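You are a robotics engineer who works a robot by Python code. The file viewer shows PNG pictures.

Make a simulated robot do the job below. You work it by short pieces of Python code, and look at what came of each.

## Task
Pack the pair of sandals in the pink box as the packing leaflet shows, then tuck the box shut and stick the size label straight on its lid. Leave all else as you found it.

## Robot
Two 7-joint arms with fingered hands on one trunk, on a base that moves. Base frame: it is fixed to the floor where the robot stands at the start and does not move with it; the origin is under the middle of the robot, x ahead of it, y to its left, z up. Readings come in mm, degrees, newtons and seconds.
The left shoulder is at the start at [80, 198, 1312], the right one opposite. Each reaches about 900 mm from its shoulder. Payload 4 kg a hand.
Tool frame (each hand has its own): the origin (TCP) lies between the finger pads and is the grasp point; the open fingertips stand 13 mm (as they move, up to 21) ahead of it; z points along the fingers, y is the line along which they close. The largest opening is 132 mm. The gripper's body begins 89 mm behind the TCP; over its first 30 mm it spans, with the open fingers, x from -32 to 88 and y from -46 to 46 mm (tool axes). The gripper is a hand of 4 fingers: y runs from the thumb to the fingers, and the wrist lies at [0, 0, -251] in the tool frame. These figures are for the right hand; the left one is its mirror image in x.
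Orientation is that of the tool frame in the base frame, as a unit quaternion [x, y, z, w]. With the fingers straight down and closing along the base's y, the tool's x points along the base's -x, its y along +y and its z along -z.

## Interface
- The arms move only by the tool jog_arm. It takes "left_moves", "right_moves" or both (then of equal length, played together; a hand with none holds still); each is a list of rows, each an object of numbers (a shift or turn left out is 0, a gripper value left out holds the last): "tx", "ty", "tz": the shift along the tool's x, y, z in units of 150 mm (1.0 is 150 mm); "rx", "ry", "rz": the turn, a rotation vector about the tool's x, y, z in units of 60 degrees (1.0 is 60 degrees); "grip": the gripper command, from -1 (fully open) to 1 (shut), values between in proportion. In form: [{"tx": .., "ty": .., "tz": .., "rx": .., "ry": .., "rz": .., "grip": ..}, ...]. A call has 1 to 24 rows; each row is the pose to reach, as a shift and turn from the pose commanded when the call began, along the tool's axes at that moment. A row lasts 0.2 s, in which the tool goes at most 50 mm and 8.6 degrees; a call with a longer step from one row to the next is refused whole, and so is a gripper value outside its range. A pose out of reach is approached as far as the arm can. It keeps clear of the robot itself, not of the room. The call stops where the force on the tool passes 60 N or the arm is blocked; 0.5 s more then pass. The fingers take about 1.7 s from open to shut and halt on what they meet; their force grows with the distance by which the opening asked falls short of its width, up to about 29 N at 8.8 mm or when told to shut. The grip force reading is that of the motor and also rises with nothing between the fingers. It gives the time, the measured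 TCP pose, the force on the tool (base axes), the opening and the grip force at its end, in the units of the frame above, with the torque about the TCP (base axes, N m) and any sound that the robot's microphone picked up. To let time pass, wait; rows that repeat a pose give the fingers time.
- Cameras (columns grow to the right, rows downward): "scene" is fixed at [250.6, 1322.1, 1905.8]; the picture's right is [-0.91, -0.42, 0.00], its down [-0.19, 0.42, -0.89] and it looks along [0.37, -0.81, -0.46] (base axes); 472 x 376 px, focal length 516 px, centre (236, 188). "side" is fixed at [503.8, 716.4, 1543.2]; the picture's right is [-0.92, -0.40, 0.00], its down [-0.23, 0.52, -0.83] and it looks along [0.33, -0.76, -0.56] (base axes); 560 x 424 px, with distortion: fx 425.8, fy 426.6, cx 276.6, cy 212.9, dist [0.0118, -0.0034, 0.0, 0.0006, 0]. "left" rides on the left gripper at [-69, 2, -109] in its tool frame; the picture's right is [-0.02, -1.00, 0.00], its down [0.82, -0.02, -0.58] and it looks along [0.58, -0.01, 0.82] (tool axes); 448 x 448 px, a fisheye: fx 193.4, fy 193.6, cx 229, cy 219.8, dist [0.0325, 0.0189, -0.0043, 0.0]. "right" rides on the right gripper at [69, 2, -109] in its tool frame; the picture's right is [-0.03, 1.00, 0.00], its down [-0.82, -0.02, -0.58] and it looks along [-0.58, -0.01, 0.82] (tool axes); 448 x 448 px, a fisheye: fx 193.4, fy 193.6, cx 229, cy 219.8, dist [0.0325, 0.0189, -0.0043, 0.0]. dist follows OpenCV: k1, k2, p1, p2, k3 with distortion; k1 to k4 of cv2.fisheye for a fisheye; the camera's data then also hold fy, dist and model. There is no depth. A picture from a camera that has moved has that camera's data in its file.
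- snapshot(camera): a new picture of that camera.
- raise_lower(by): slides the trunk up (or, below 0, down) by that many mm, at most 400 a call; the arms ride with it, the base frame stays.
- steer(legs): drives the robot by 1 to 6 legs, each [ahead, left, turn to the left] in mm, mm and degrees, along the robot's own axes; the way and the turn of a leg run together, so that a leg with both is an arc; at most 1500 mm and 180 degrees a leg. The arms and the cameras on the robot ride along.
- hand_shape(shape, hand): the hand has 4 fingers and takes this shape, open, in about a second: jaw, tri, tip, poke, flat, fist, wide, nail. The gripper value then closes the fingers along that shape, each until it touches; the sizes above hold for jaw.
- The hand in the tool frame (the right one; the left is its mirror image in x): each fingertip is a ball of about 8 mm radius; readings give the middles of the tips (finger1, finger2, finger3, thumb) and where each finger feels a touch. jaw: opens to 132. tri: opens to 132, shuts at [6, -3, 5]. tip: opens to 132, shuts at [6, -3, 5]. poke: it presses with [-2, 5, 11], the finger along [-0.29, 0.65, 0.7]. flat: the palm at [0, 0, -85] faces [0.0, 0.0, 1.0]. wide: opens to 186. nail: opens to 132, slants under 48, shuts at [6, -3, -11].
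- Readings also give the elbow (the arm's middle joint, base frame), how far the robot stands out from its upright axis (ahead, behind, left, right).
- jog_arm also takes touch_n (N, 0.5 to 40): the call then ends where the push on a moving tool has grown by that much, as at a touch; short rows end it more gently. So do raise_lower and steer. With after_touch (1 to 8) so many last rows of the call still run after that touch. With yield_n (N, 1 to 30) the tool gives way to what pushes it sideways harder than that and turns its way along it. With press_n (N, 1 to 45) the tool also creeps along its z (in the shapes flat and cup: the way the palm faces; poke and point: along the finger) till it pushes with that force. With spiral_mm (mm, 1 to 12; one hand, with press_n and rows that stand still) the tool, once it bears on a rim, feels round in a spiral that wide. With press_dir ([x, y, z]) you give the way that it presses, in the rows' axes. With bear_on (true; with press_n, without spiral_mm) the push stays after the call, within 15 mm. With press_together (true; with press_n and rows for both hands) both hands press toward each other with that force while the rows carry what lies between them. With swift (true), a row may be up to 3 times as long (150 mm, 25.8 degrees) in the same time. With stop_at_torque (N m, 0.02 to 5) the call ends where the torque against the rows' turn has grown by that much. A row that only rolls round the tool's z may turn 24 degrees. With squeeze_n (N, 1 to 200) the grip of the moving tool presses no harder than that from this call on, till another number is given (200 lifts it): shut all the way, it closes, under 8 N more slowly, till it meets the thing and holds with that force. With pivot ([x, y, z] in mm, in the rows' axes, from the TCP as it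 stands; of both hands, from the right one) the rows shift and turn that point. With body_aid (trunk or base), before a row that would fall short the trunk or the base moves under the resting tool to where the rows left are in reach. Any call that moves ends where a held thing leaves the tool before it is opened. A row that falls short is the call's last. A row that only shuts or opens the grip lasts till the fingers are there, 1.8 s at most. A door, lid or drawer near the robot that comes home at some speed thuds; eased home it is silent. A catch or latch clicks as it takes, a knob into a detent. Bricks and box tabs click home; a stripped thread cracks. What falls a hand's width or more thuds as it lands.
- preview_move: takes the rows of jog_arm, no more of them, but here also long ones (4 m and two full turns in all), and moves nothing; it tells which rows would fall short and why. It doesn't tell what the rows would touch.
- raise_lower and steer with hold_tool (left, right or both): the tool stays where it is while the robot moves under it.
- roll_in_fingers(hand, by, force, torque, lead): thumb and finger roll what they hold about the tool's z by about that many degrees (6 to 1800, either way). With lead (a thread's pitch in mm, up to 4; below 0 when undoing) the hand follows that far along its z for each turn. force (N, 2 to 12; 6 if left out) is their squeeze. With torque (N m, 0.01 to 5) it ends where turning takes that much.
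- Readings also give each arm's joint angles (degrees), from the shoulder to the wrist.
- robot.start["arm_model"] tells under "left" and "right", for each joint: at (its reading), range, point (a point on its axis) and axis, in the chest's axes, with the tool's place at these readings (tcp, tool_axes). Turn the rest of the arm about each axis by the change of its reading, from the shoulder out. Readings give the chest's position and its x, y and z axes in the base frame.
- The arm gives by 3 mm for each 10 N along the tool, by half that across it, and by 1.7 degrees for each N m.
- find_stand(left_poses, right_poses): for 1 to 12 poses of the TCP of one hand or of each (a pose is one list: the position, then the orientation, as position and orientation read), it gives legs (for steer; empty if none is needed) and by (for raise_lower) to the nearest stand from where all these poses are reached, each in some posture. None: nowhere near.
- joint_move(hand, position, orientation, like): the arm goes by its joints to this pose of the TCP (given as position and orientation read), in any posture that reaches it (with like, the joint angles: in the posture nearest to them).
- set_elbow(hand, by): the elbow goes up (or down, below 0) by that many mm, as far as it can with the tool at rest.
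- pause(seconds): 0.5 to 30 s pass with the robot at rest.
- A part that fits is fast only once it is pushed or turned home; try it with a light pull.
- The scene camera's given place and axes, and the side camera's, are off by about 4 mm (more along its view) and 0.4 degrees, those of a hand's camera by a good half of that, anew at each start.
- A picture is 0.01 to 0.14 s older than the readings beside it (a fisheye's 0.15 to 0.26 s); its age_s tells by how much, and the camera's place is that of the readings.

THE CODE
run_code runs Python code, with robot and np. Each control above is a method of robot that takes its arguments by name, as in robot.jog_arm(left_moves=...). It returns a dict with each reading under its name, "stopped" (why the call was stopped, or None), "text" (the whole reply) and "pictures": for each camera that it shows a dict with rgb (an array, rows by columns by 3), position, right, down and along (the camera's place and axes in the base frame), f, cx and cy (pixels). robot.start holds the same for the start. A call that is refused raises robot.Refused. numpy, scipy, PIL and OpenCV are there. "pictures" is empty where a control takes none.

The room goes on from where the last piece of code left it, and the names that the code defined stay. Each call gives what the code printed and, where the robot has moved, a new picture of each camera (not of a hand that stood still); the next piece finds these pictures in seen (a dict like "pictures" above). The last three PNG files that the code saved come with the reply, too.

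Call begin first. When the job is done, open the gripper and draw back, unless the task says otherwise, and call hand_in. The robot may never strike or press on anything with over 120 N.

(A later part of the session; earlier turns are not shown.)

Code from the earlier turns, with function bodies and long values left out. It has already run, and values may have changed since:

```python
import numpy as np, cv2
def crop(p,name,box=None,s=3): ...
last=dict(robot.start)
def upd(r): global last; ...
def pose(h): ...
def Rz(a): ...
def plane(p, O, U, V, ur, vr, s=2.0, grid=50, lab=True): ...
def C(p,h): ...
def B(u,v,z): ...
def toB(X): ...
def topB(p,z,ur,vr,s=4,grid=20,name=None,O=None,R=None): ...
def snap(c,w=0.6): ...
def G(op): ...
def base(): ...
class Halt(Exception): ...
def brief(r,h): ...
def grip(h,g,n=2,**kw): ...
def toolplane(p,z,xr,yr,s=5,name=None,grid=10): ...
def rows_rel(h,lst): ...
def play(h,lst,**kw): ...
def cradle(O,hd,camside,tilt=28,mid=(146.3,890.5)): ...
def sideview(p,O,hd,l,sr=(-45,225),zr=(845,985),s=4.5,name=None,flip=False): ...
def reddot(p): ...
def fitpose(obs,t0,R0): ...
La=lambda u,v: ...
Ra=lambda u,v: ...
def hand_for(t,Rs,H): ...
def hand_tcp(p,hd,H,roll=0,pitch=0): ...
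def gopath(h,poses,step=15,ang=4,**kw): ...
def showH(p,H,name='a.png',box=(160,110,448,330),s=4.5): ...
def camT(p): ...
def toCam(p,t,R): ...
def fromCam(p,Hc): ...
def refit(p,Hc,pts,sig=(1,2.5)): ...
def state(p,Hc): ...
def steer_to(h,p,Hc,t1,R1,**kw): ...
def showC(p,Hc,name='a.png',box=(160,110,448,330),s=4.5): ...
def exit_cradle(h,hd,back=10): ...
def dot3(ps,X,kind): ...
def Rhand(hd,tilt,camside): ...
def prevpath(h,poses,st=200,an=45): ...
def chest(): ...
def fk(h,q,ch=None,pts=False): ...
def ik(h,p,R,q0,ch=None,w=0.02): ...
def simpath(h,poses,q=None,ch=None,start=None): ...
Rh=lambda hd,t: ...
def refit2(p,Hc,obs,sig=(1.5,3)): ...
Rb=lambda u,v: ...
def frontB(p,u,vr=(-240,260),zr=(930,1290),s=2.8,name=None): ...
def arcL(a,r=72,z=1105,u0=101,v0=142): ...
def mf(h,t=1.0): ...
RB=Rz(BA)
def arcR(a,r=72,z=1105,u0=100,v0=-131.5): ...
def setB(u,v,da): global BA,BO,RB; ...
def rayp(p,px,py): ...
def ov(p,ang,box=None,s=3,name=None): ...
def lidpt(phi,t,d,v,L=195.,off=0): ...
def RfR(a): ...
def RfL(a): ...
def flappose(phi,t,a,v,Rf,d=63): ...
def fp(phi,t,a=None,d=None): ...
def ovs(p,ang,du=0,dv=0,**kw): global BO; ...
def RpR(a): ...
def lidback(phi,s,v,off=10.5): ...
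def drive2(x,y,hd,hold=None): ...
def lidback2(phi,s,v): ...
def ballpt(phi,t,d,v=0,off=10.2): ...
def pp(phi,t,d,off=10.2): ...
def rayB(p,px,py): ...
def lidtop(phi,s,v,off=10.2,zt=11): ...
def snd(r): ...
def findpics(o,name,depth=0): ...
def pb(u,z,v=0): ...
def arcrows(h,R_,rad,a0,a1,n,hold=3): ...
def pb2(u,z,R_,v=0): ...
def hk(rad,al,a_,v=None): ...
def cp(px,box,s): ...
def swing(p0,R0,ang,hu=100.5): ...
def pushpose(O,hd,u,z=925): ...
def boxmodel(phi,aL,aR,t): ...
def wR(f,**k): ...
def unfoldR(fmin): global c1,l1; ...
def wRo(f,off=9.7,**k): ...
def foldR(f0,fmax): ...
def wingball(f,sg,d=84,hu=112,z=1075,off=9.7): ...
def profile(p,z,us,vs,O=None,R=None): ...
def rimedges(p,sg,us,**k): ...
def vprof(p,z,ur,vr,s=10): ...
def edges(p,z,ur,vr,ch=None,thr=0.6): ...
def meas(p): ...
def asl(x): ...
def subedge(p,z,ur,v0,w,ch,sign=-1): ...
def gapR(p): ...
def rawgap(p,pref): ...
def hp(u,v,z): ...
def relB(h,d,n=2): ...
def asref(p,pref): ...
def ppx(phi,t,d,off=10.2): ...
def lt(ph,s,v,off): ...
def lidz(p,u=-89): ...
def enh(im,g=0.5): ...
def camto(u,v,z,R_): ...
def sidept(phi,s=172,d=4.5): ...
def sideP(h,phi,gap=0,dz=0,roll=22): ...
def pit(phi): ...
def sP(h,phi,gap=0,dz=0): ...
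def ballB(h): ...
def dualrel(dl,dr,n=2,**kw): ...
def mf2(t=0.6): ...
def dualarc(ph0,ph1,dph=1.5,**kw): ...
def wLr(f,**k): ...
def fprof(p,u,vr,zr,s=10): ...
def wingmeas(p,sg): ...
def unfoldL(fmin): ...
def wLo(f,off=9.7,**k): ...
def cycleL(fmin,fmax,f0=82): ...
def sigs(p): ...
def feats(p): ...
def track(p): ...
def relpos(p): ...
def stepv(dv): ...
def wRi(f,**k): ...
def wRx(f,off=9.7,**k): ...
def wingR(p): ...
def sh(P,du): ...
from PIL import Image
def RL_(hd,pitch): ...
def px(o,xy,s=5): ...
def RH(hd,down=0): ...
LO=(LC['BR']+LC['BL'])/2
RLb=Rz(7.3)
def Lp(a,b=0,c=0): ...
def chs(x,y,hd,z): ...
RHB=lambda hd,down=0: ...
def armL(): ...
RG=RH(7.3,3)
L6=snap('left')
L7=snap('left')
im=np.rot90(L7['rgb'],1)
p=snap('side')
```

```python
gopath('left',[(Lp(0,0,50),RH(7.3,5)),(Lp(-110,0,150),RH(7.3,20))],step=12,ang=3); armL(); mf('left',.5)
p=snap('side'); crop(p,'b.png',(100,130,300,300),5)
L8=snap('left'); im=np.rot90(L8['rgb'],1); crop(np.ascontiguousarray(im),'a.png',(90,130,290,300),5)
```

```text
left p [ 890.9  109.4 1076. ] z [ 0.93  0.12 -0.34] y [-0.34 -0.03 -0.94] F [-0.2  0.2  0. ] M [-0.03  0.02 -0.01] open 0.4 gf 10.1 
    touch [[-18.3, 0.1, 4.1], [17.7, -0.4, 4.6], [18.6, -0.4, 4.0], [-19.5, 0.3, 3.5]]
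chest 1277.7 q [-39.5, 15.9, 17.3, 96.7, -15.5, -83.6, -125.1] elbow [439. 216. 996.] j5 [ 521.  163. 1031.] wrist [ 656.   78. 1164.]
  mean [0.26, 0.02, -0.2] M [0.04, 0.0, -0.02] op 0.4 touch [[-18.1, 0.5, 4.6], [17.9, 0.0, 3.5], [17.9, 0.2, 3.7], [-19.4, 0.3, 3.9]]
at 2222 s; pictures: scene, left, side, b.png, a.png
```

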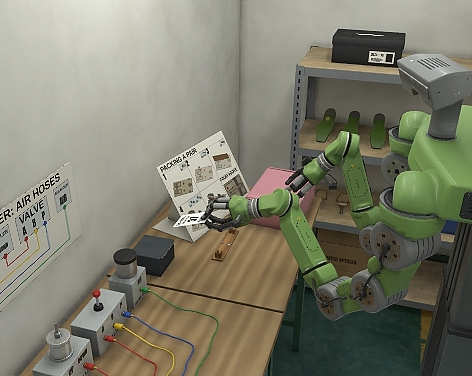

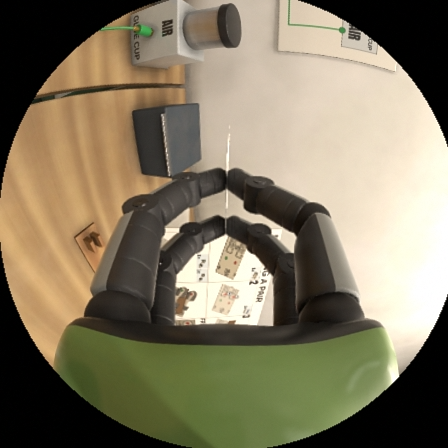

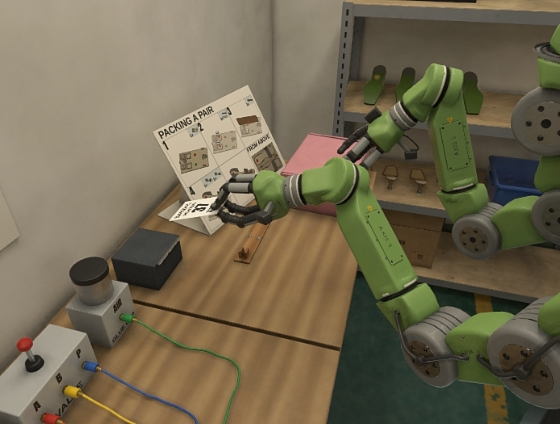

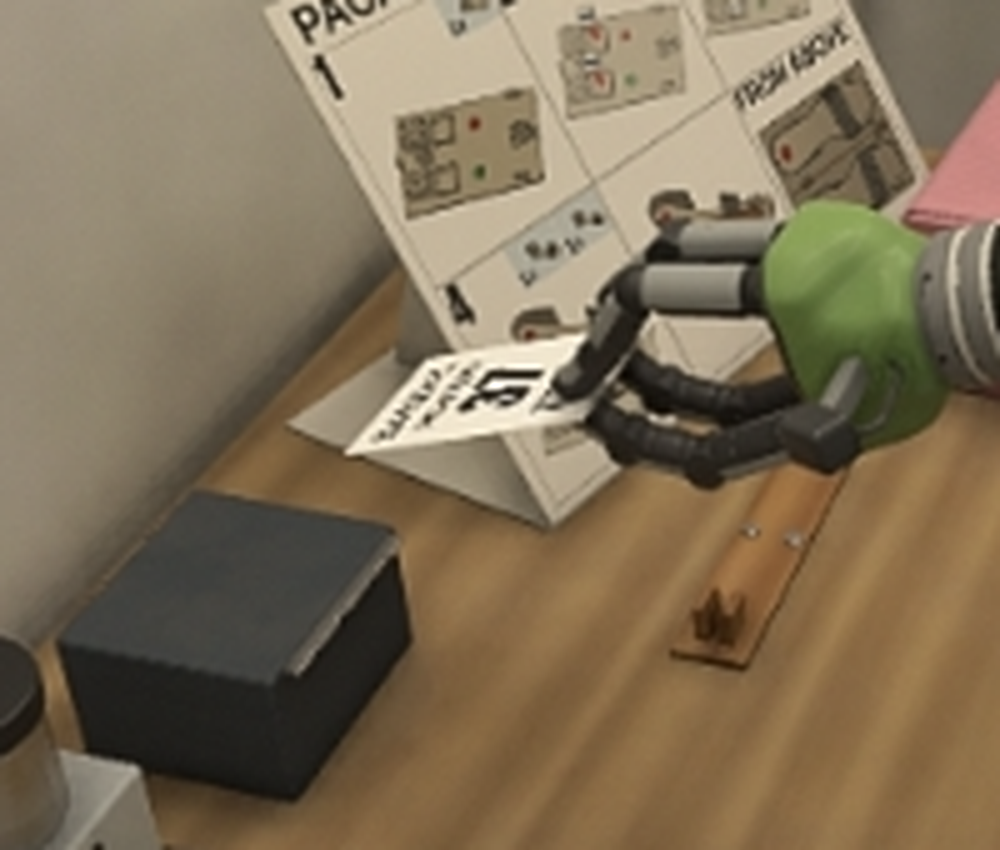

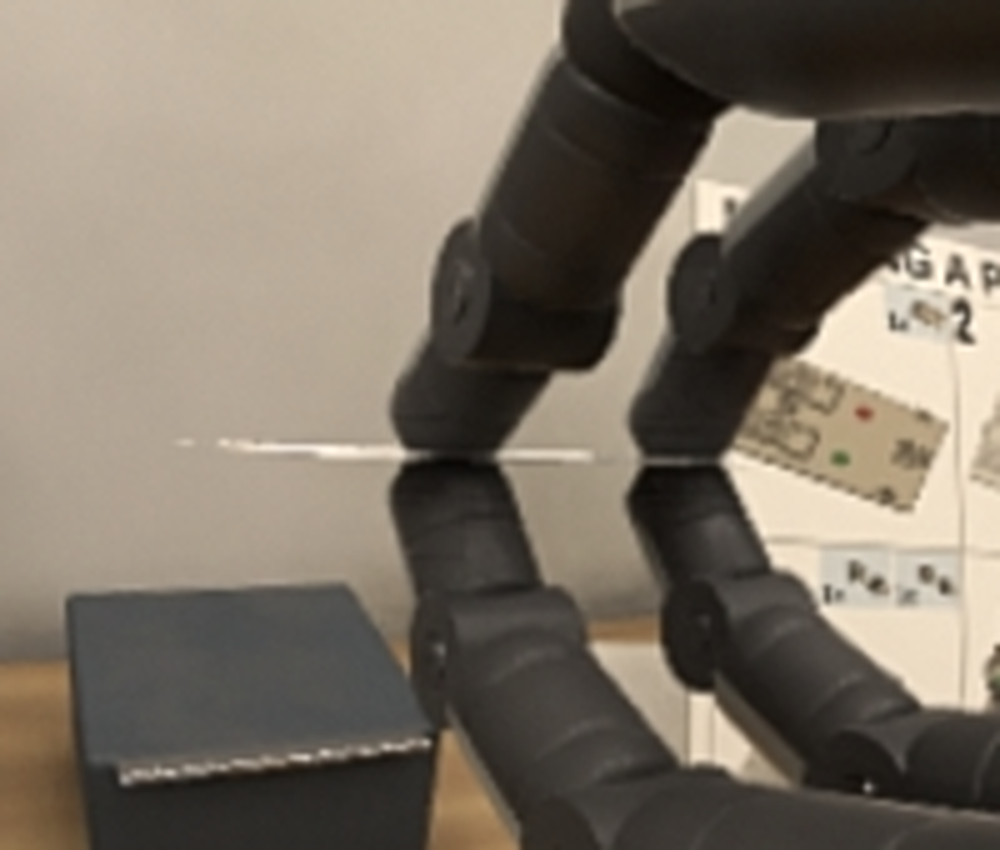

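```python
r=robot.raise_lower(by=85); upd(r); print(r['stopped'],chest()[0],pose('left')[0],pose('right')[0],last['right_elbow'])
b=base(); d=Rz(-b[2]).apply([170-b[0],-385-b[1],0])
r=robot.steer(legs=[[float(d[0]),float(d[1]),0],[0,0,float(4-b[2])]]); upd(r); print(r['stopped'],base(),pose('left')[0],pose('right')[0]); armL()
TH=25
q=simpath('left',[(B(-48,0,1060),RH(4,TH)),(B(-48,0,1003),RH(4,TH)),(B(-60,0,985),RH(4,40)),(B(-110,0,1010),RH(4,40))])
print(toB(pose('left')[0]),toB(pose('right')[0]))
```

```text
None [ 244.7  100.9 1362.4] [ 890.6  109.8 1158.8] [ 710.3 -148.8 1168.4] [392.7, -104.0, 1095.1]
None [ 165.9 -383.1    4.1] [ 816.  -411.3 1158.8] [ 620.4 -659.7 1168.5]
chest 1362.5 q [-39.4, 15.7, 17.5, 96.6, -15.3, -83.5, -125.0] elbow [ 368. -281. 1080.] j5 [ 448. -338. 1115.] wrist [ 577. -430. 1248.]
[ 772. -399. 1060.] [ -40.    6.   13.  100.  -17.  -79. -120.] worst 0.0
[ 772. -399. 1003.] [ -40.    5.    9.   96.  -24.  -70. -116.] worst 0.0
[ 760. -400.  985.] [ -38.    8.   13.   94.   -4.  -88. -118.] worst 0.0
[ 711. -403. 1010.] [ -43.    1.   17.  103.   -2.  -98. -114.] worst 0.0
[  -5.38  -15.24 1158.8 ] [-217.84 -249.39 1168.5 ]
at 2227 s; pictures: scene, right, left, side
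```

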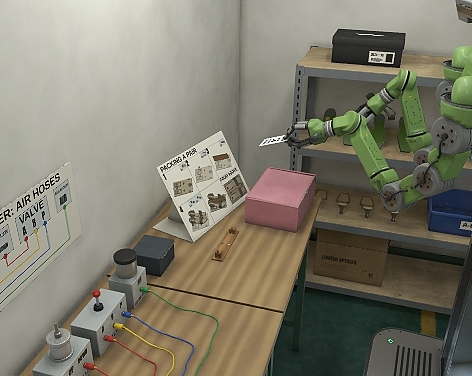

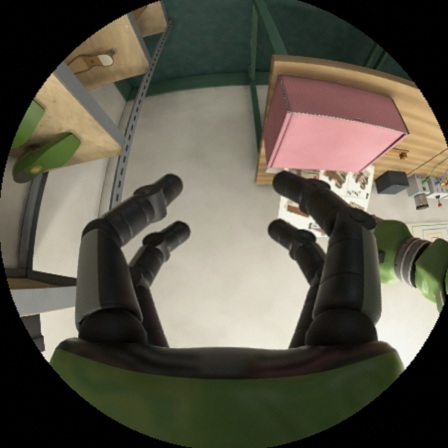

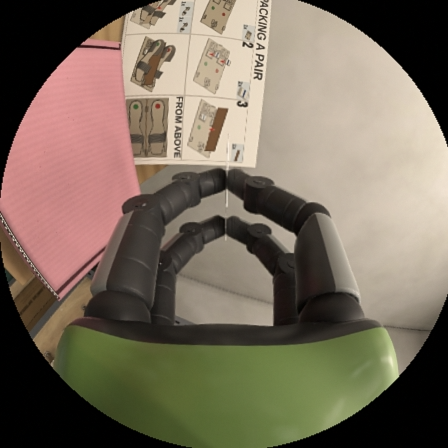

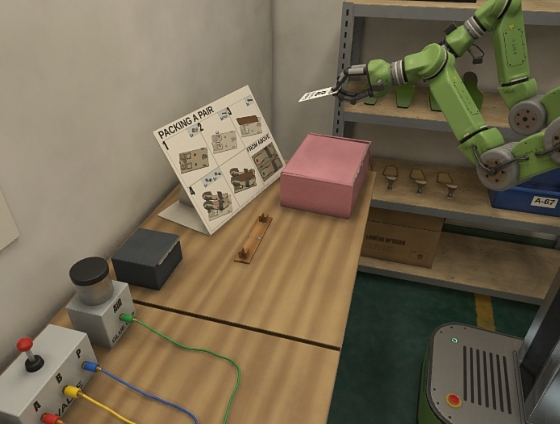

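```python
TH=24
gopath('left',[(B(-39,0,1100),RH(4,TH)),(B(-39,0,1028),RH(4,TH))],step=12,ang=3); armL()
RV=Rz(66)*RpR(22)
q=simpath('right',[(B(-80,-200,1130),Rz(30)*RpR(30)),(B(25,-110,1070),RV),(B(50,0,975),RV)])
prevpath('right',[(B(-80,-200,1130),Rz(30)*RpR(30)),(B(25,-110,1070),RV),(B(50,0,975),RV)])
```

```text
left p [ 780.2 -399.9 1028.8] z [ 0.91  0.06 -0.41] y [-0.41 -0.03 -0.91] F [-0.1 -0.5 -0.7] M [-0.03  0.   -0.01] open 0.0 gf 9.9 
    touch [[-18.5, 0.3, 4.2], [18.0, 0.1, 3.9], [17.3, -0.2, 4.4], [-18.8, 0.7, 4.2]]
chest 1362.5 q [-40.2, 5.3, 11.8, 96.0, -22.1, -72.2, -117.6] elbow [ 311. -243. 1046.] j5 [ 395. -304. 1051.] wrist [ 549. -417. 1132.]
[ 754. -601. 1130.] [ 17.   3.  57.  78. 139. 154.  -8.] worst 0.0
[ 853. -504. 1070.] [  5.  37.  33.  45. 151. 136. -25.] worst 0.0
[ 870. -392.  975.] [ -6.  46.  12.  43. 164. 109.  -4.] worst 0.0
[1, 2, 3] every row is in reach
at 2230 s; pictures: scene, left, side
```

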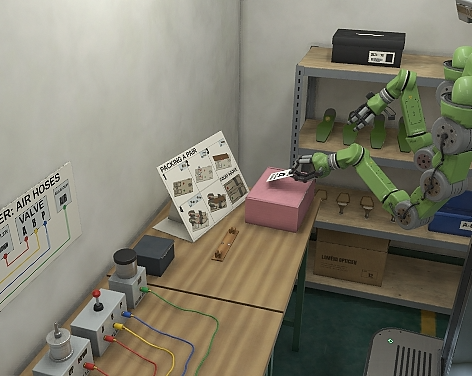

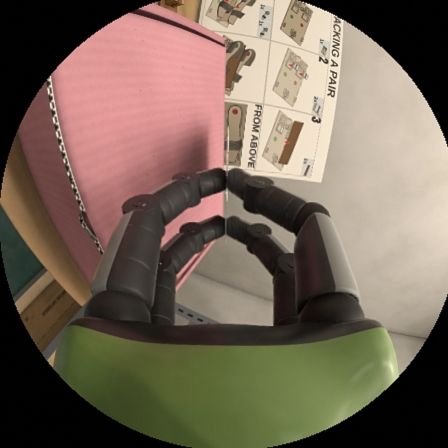

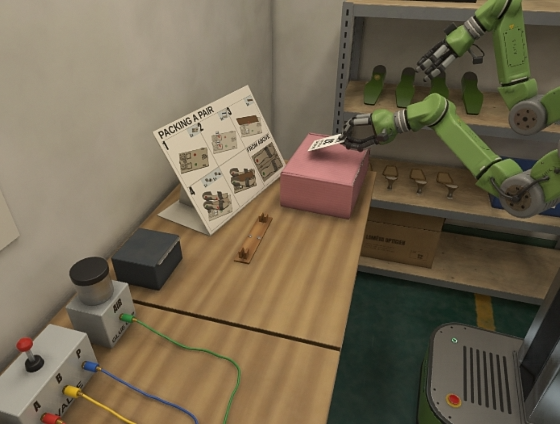

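```python
try:
    gopath('right',[(B(-80,-220,1140),Rz(30)*RpR(30)),(B(35,-70,1100),RV)],step=20,ang=5,grip=G(90))
except Halt as e: print(e)
robot.pause(seconds=.5)
pr=snap('right'); crop(pr,'a.png',(60,0,400,300),3)
prc=C(pr,'right')
topB(prc,961,(-130,130),(-170,170),3,20,'b.png')
pL,RLh=pose('left')
im=plane(prc,pL,RLh.apply([1,0,0]),RLh.apply([0,0,-1]),(-70,70),(-130,30),6); Image.fromarray(im).save('c.png')
print(toB(pL),(RB.inv()*RLh).as_matrix().round(3))
```

```text
right p [ 859.4 -462.1 1100.3] z [ 0.13  0.35 -0.93] y [-0.94  0.34  0.  ] F [-0.5 -0.2  0.3] M [-0.02  0.03  0.01] open 89.1 gf 0.0 
[ -40.27   -0.97 1028.8 ] [[-0.   -0.41  0.91]
 [-1.    0.   -0.  ]
 [-0.   -0.91 -0.41]]
at 2236 s; pictures: scene, right, side, a.png, b.png, c.png
```

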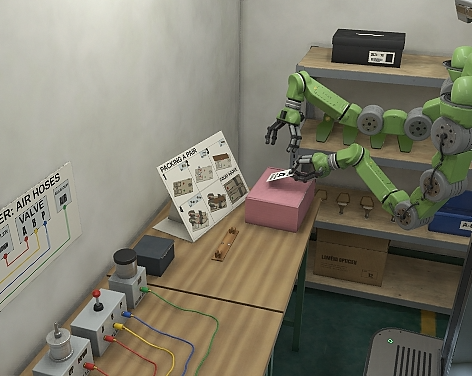

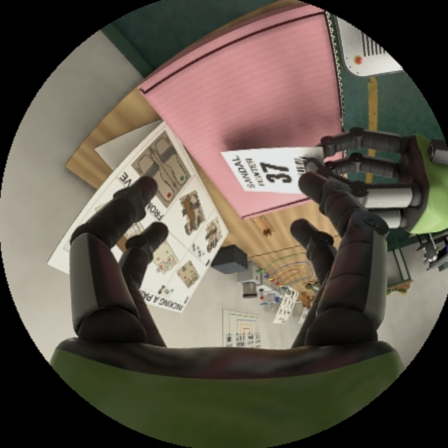

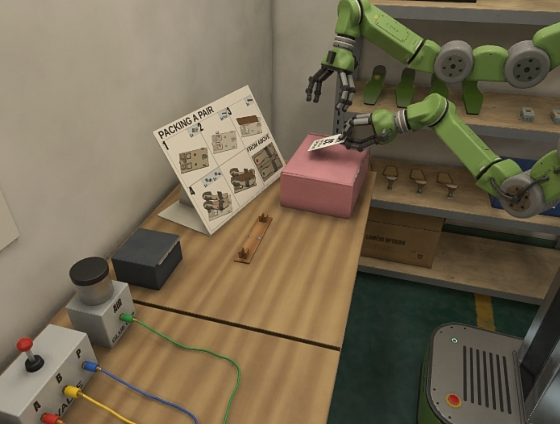

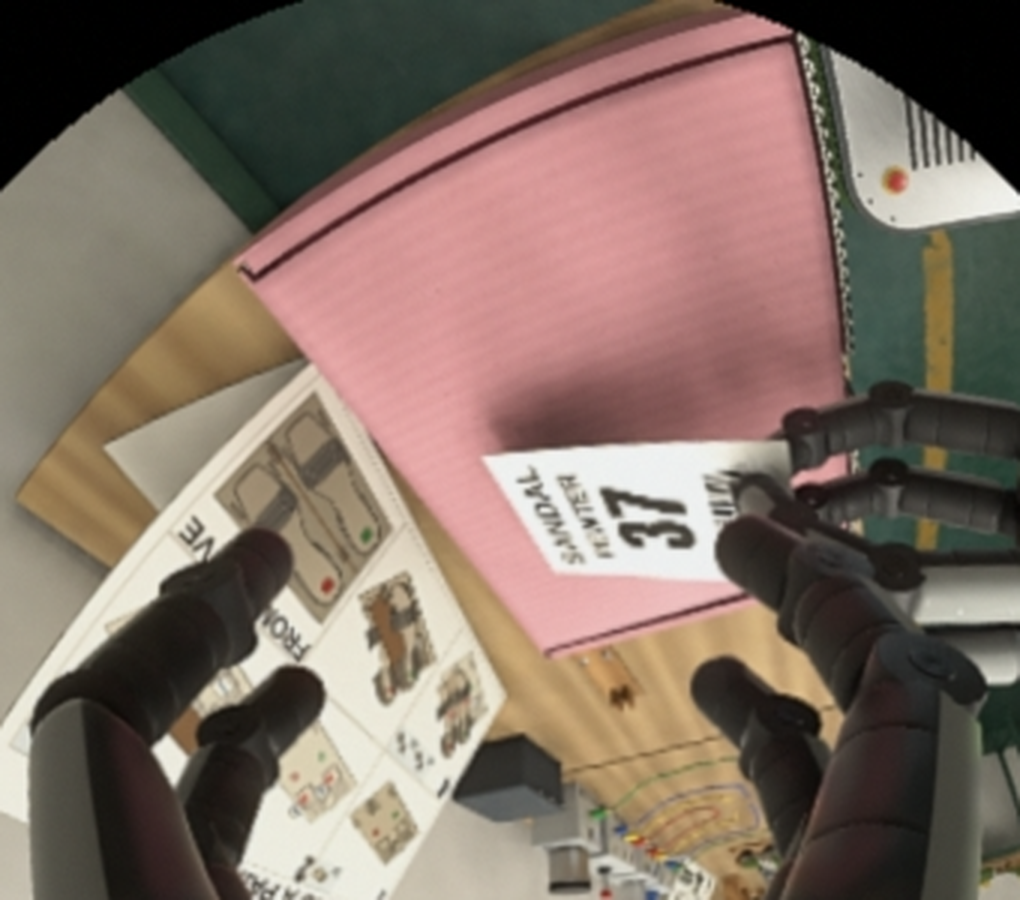

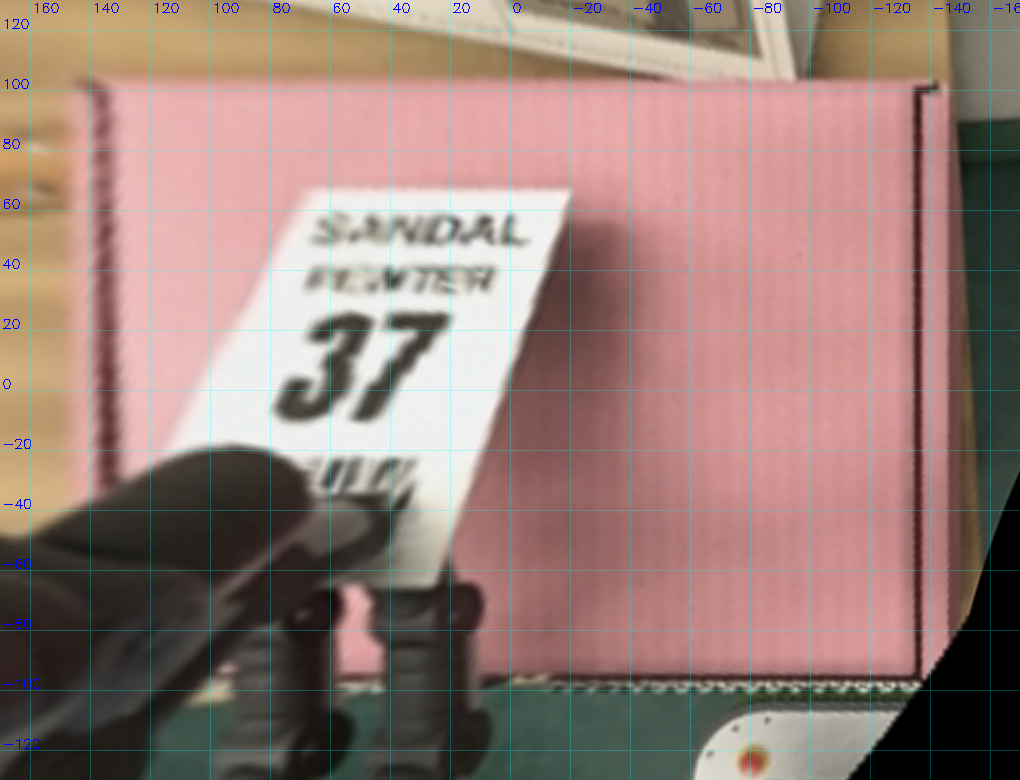

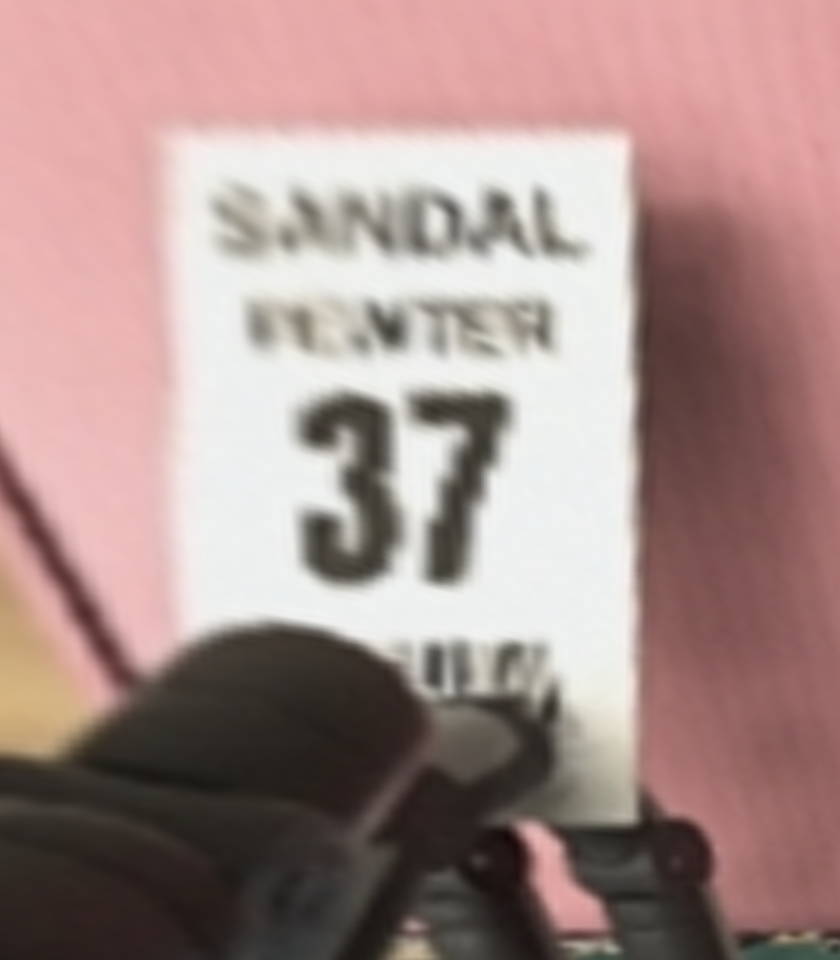

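```python
gopath('left',[(B(-40,0,1012),RH(4,TH))],step=4)
gopath('left',[(B(-40,0,1007),RH(4,TH))],step=2); robot.pause(seconds=.5)
A1=snap('left'); Pa=snap('right')
gopath('left',[(B(-40,0,1003.5),RH(4,TH))],step=1.5); mf('left',.5)
A2=snap('left'); pr=snap('right')
t=[np.ascontiguousarray(np.rot90(a['rgb'],1))[190:250,100:280] for a in (A1,A2)]
crop(np.vstack(t),'a.png',None,6)
crop(pr,'b.png',(190,110,380,230),5)
topB(C(pr,'right'),961,(-130,130),(-170,170),3,20,'c.png');
```

```text
left p [ 781.  -399.4 1012.8] z [ 0.91  0.06 -0.41] y [-0.41 -0.03 -0.91] F [-0.2  0.3 -0.3] M [0.02 0.01 0.  ] open 0.0 gf 10.3 
    touch [[-18.0, -0.4, 4.1], [18.5, 0.2, 3.8], [18.1, 0.1, 4.2], [-19.3, -0.3, 4.1]]
left p [ 780.1 -397.9 1006.9] z [ 0.91  0.06 -0.4 ] y [-0.4  -0.03 -0.92] F [ 0.  -0.8  0.7] M [-0.01  0.01  0.01] open 0.0 gf 9.8 
    touch [[-18.3, -0.8, 3.9], [17.4, 0.3, 4.0], [17.4, -0.4, 3.9], [-19.7, 0.2, 4.0]]
left p [ 781.7 -397.3 1003.5] z [ 0.91  0.07 -0.4 ] y [-0.4  -0.03 -0.92] F [ 0.1 -0.4  0.2] M [ 0.    0.03 -0.04] open 0.0 gf 9.2 
    touch [[-18.7, -0.4, 4.1], [17.9, -0.4, 4.8], [18.5, -0.2, 3.6], [-19.2, -0.4, 4.2]]
  mean [-0.32, 0.37, -0.37] M [0.03, -0.01, 0.0] op 0.0 touch [[-18.0, -0.3, 4.0], [17.8, -0.3, 3.9], [18.5, 0.6, 5.0], [-18.8, -0.2, 3.3]]
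at 2242 s; pictures: scene, left, side, a.png, b.png, c.png
```

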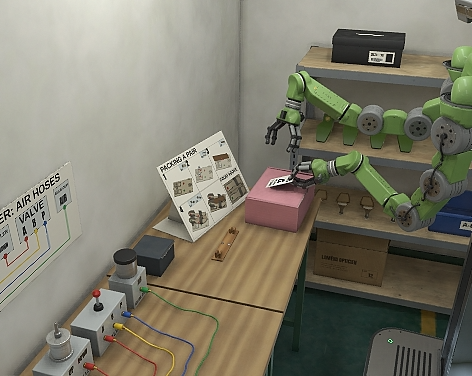

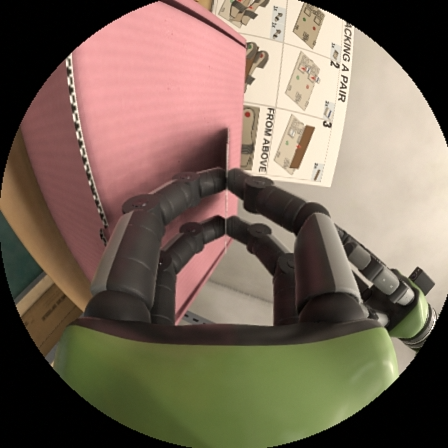

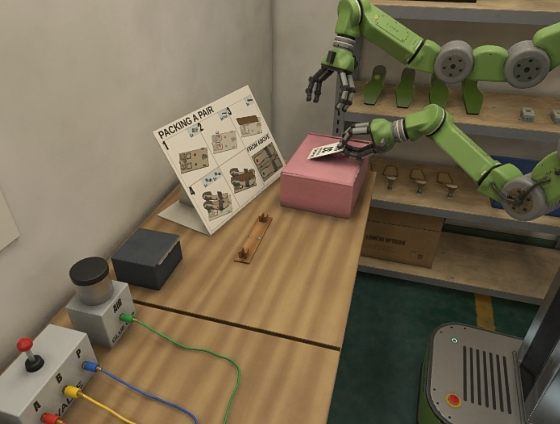

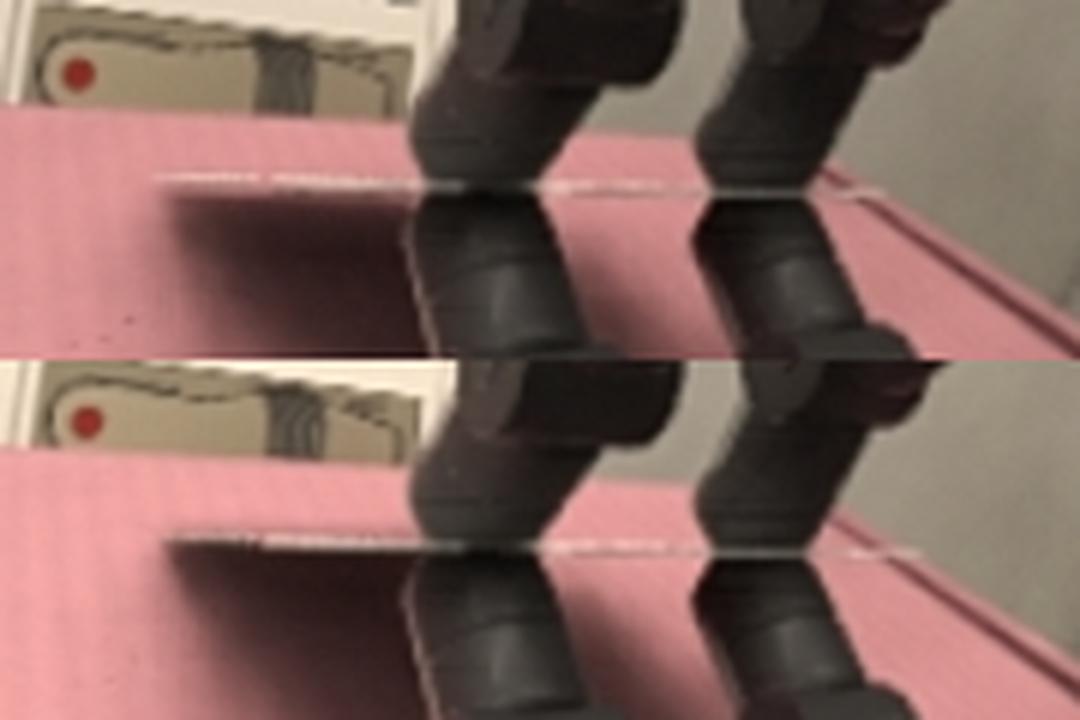

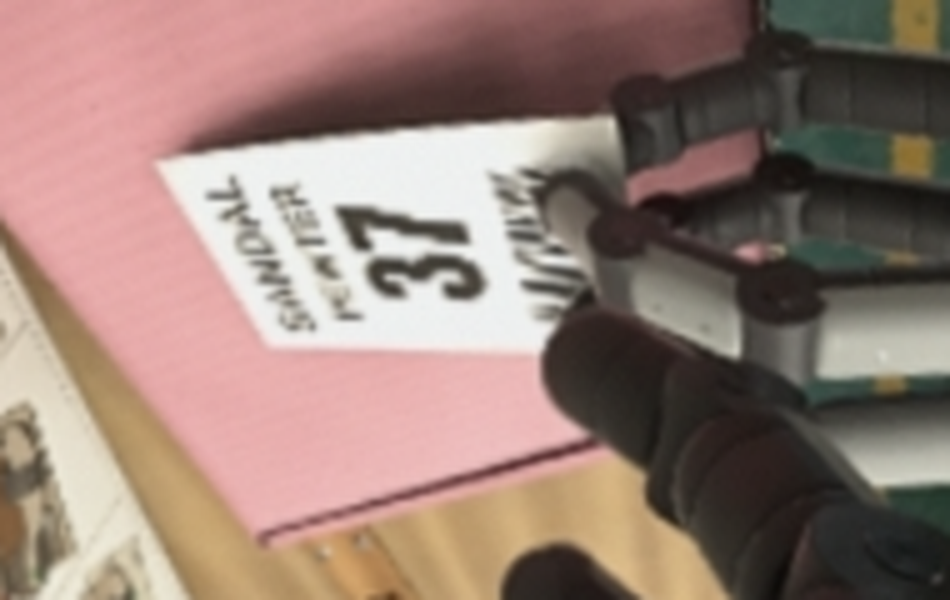

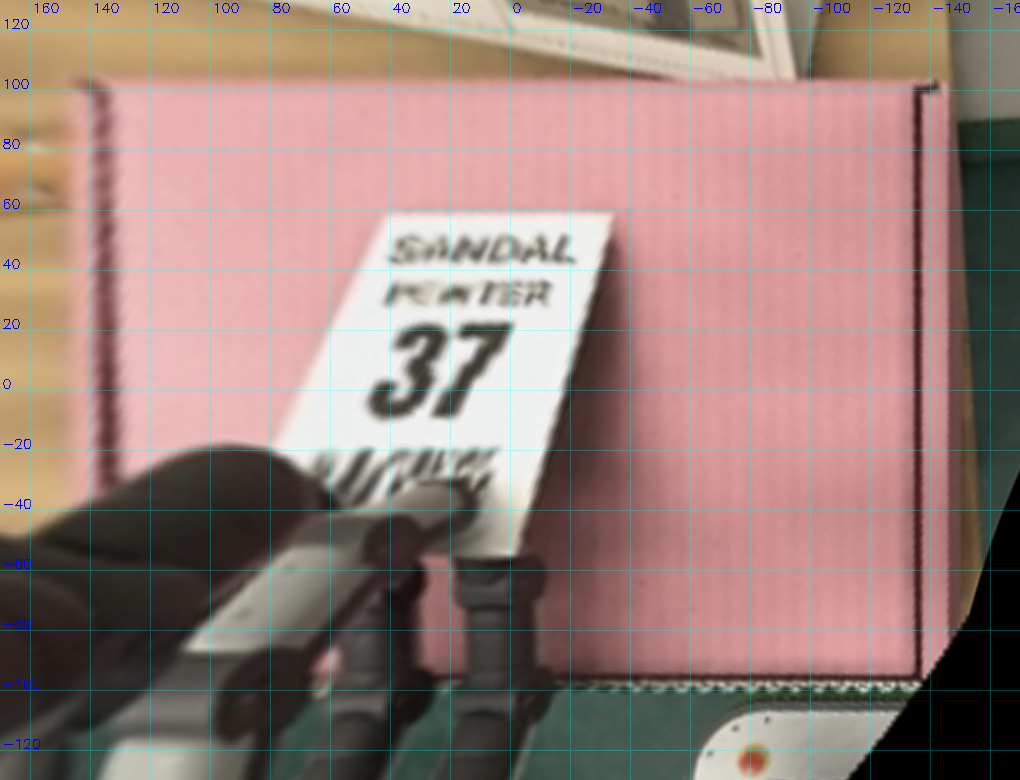

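```python
gopath('left',[(B(-40,0,1001.5),RH(4,TH))],step=1.5); robot.pause(seconds=.5)
A1=snap('left')
r=upd(robot.jog_arm(left_moves=[{'grip':float(G(w))} for w in (4,6,8,10,12,12)])); brief(r,'left'); mf('left',.5)
A2=snap('left'); pr=snap('right')
t=[np.ascontiguousarray(np.rot90(a['rgb'],1))[180:260,100:280] for a in (A1,A2)]
crop(np.vstack(t),'a.png',None,6)
crop(pr,'b.png',(190,110,380,230),5)
topB(C(pr,'right'),961,(-130,130),(-170,170),3,20,'c.png');
```

```text
left p [ 779.4 -400.5 1000.2] z [ 0.91  0.07 -0.41] y [-0.41 -0.03 -0.91] F [ 0.1  0.2 -0.4] M [-0.01 -0.02 -0.01] open 0.0 gf 10.1 
    touch [[-17.7, 0.0, 4.0], [18.0, 0.2, 4.0], [17.8, -0.7, 4.8], [-19.0, -0.9, 3.5]]
left p [ 779.4 -400.6 1000.1] z [ 0.91  0.06 -0.41] y [-0.41 -0.02 -0.91] F [-0.7  0.3 -0.7] M [-0.01  0.02 -0.03] open 12.2 gf 0.1 
  mean [0.08, -0.02, 0.01] M [0.02, -0.02, 0.02] op 12.9 touch None
at 2248 s; pictures: scene, left, side, a.png, b.png, c.png
```

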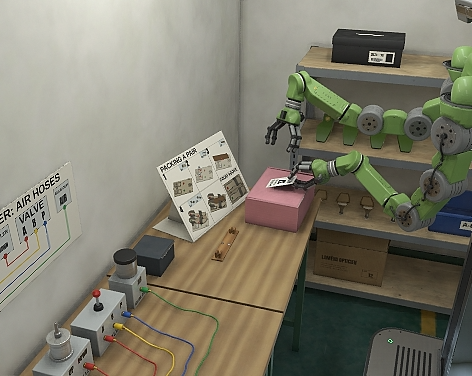

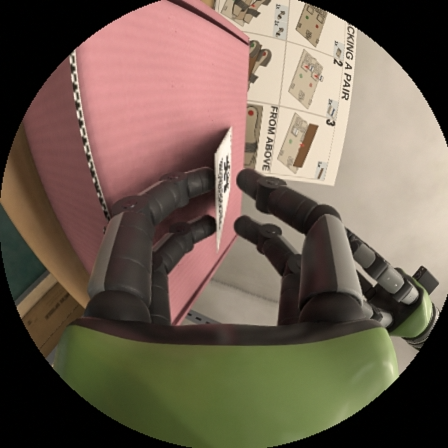

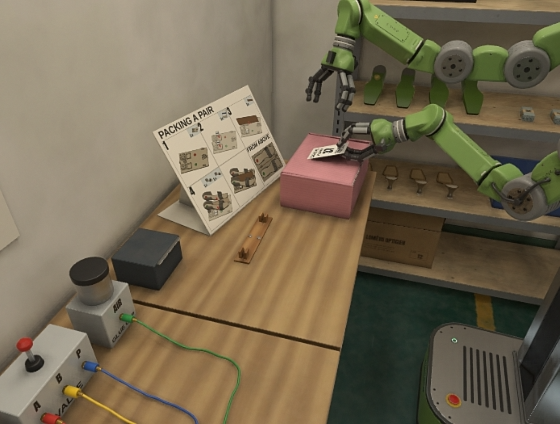

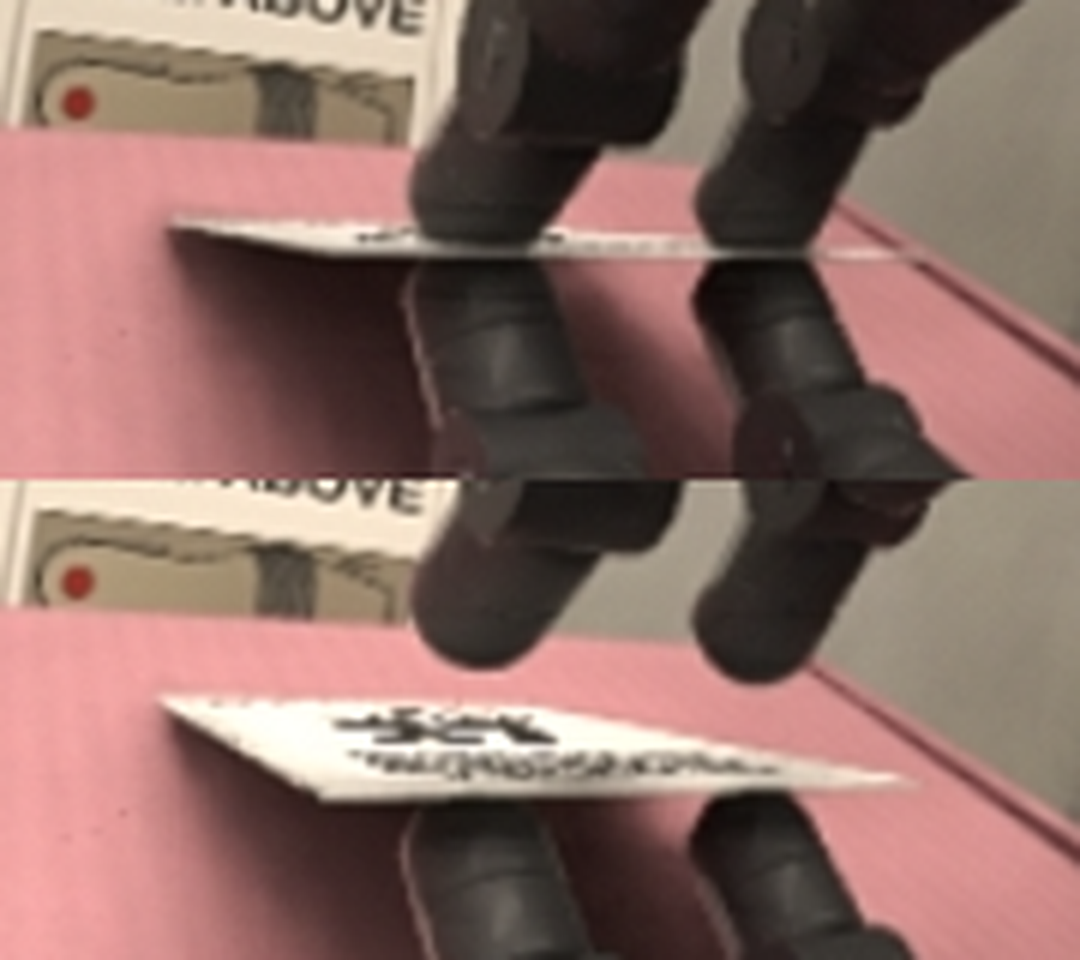

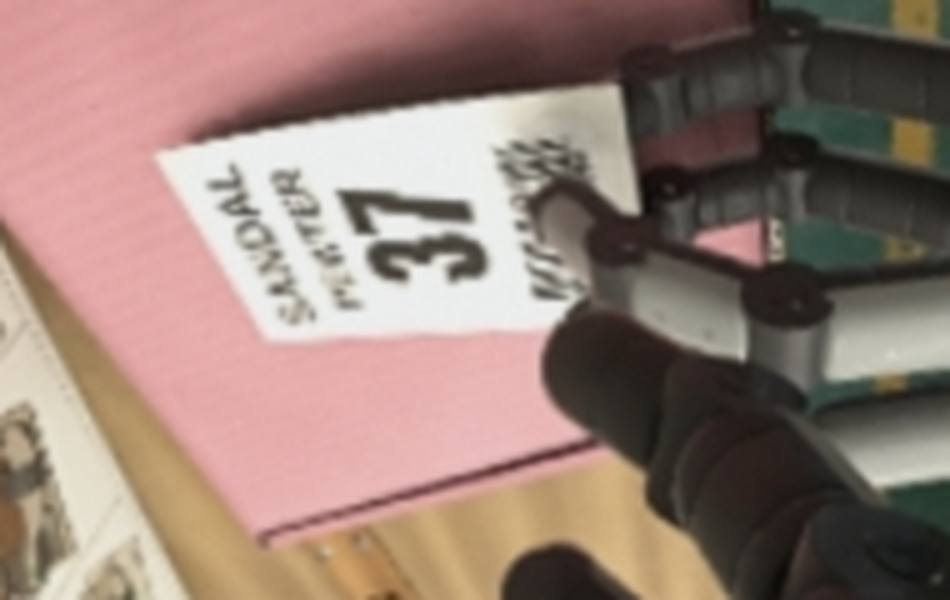

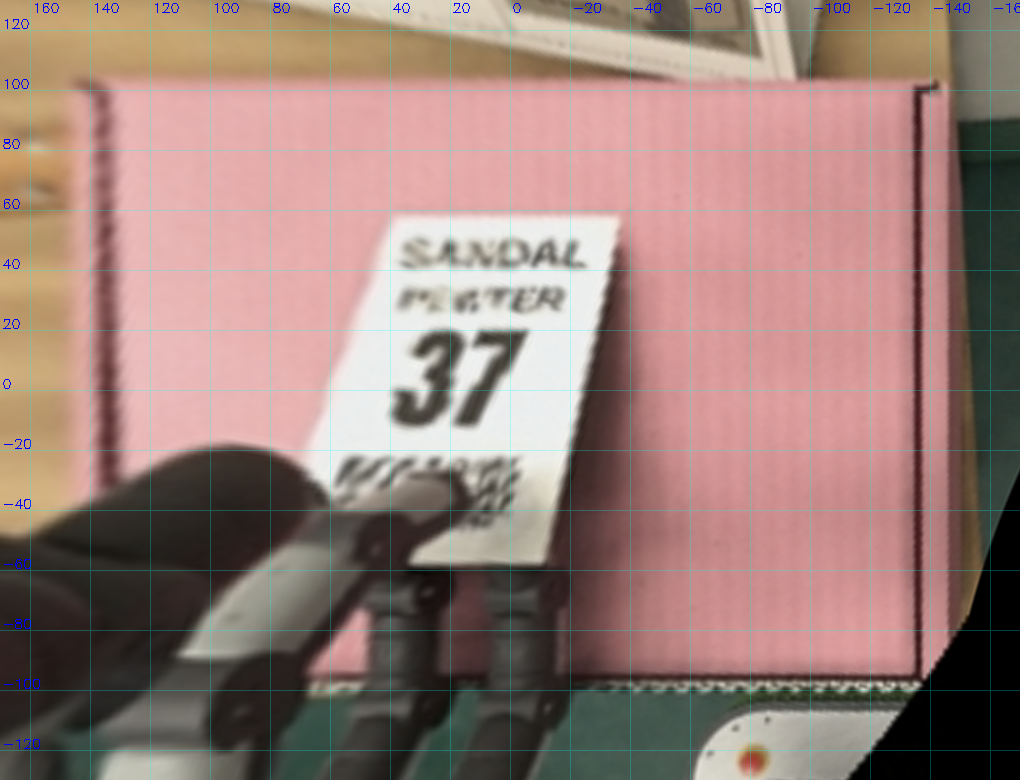

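```python
LB=np.array([0,14.3,5.])
def lb(u,z,th,v=-1): 
    R_=RH(4,th); return (B(u,v,z)-R_.apply(LB),R_)
p_,R_=pose('left'); print(toB(p_+R_.apply(LB)))
gopath('left',[lb(-44.5,981,32),lb(-46.5,976,39),lb(-48,972,43)],step=3,ang=2,touch_n=2); mf('left',.5); armL()
A2=snap('left'); pr=snap('right')
crop(np.ascontiguousarray(np.rot90(A2['rgb'],1))[170:340,90:290],'a.png',None,5)
crop(pr,'b.png',(190,90,380,230),5)
topB(C(pr,'right'),961,(-130,130),(-170,170),3,20,'c.png');
```

```text
[-42.52  -1.94 985.01]
left p [ 779.2 -398.9  987. ] z [ 0.73  0.05 -0.68] y [-0.68 -0.04 -0.73] F [0.4 0.4 0.2] M [-0.06  0.05  0.02] open 12.9 gf 0.0 
  mean [0.08, 0.01, -0.01] M [-0.02, 0.0, 0.01] op 12.9 touch None
chest 1362.9 q [-36.5, 10.1, 15.5, 89.6, -0.2, -90.2, -119.8] elbow [ 345. -255. 1062.] j5 [ 432. -311. 1071.] wrist [ 591. -412. 1159.]
at 2252 s; pictures: scene, left, side, a.png, b.png, c.png
```

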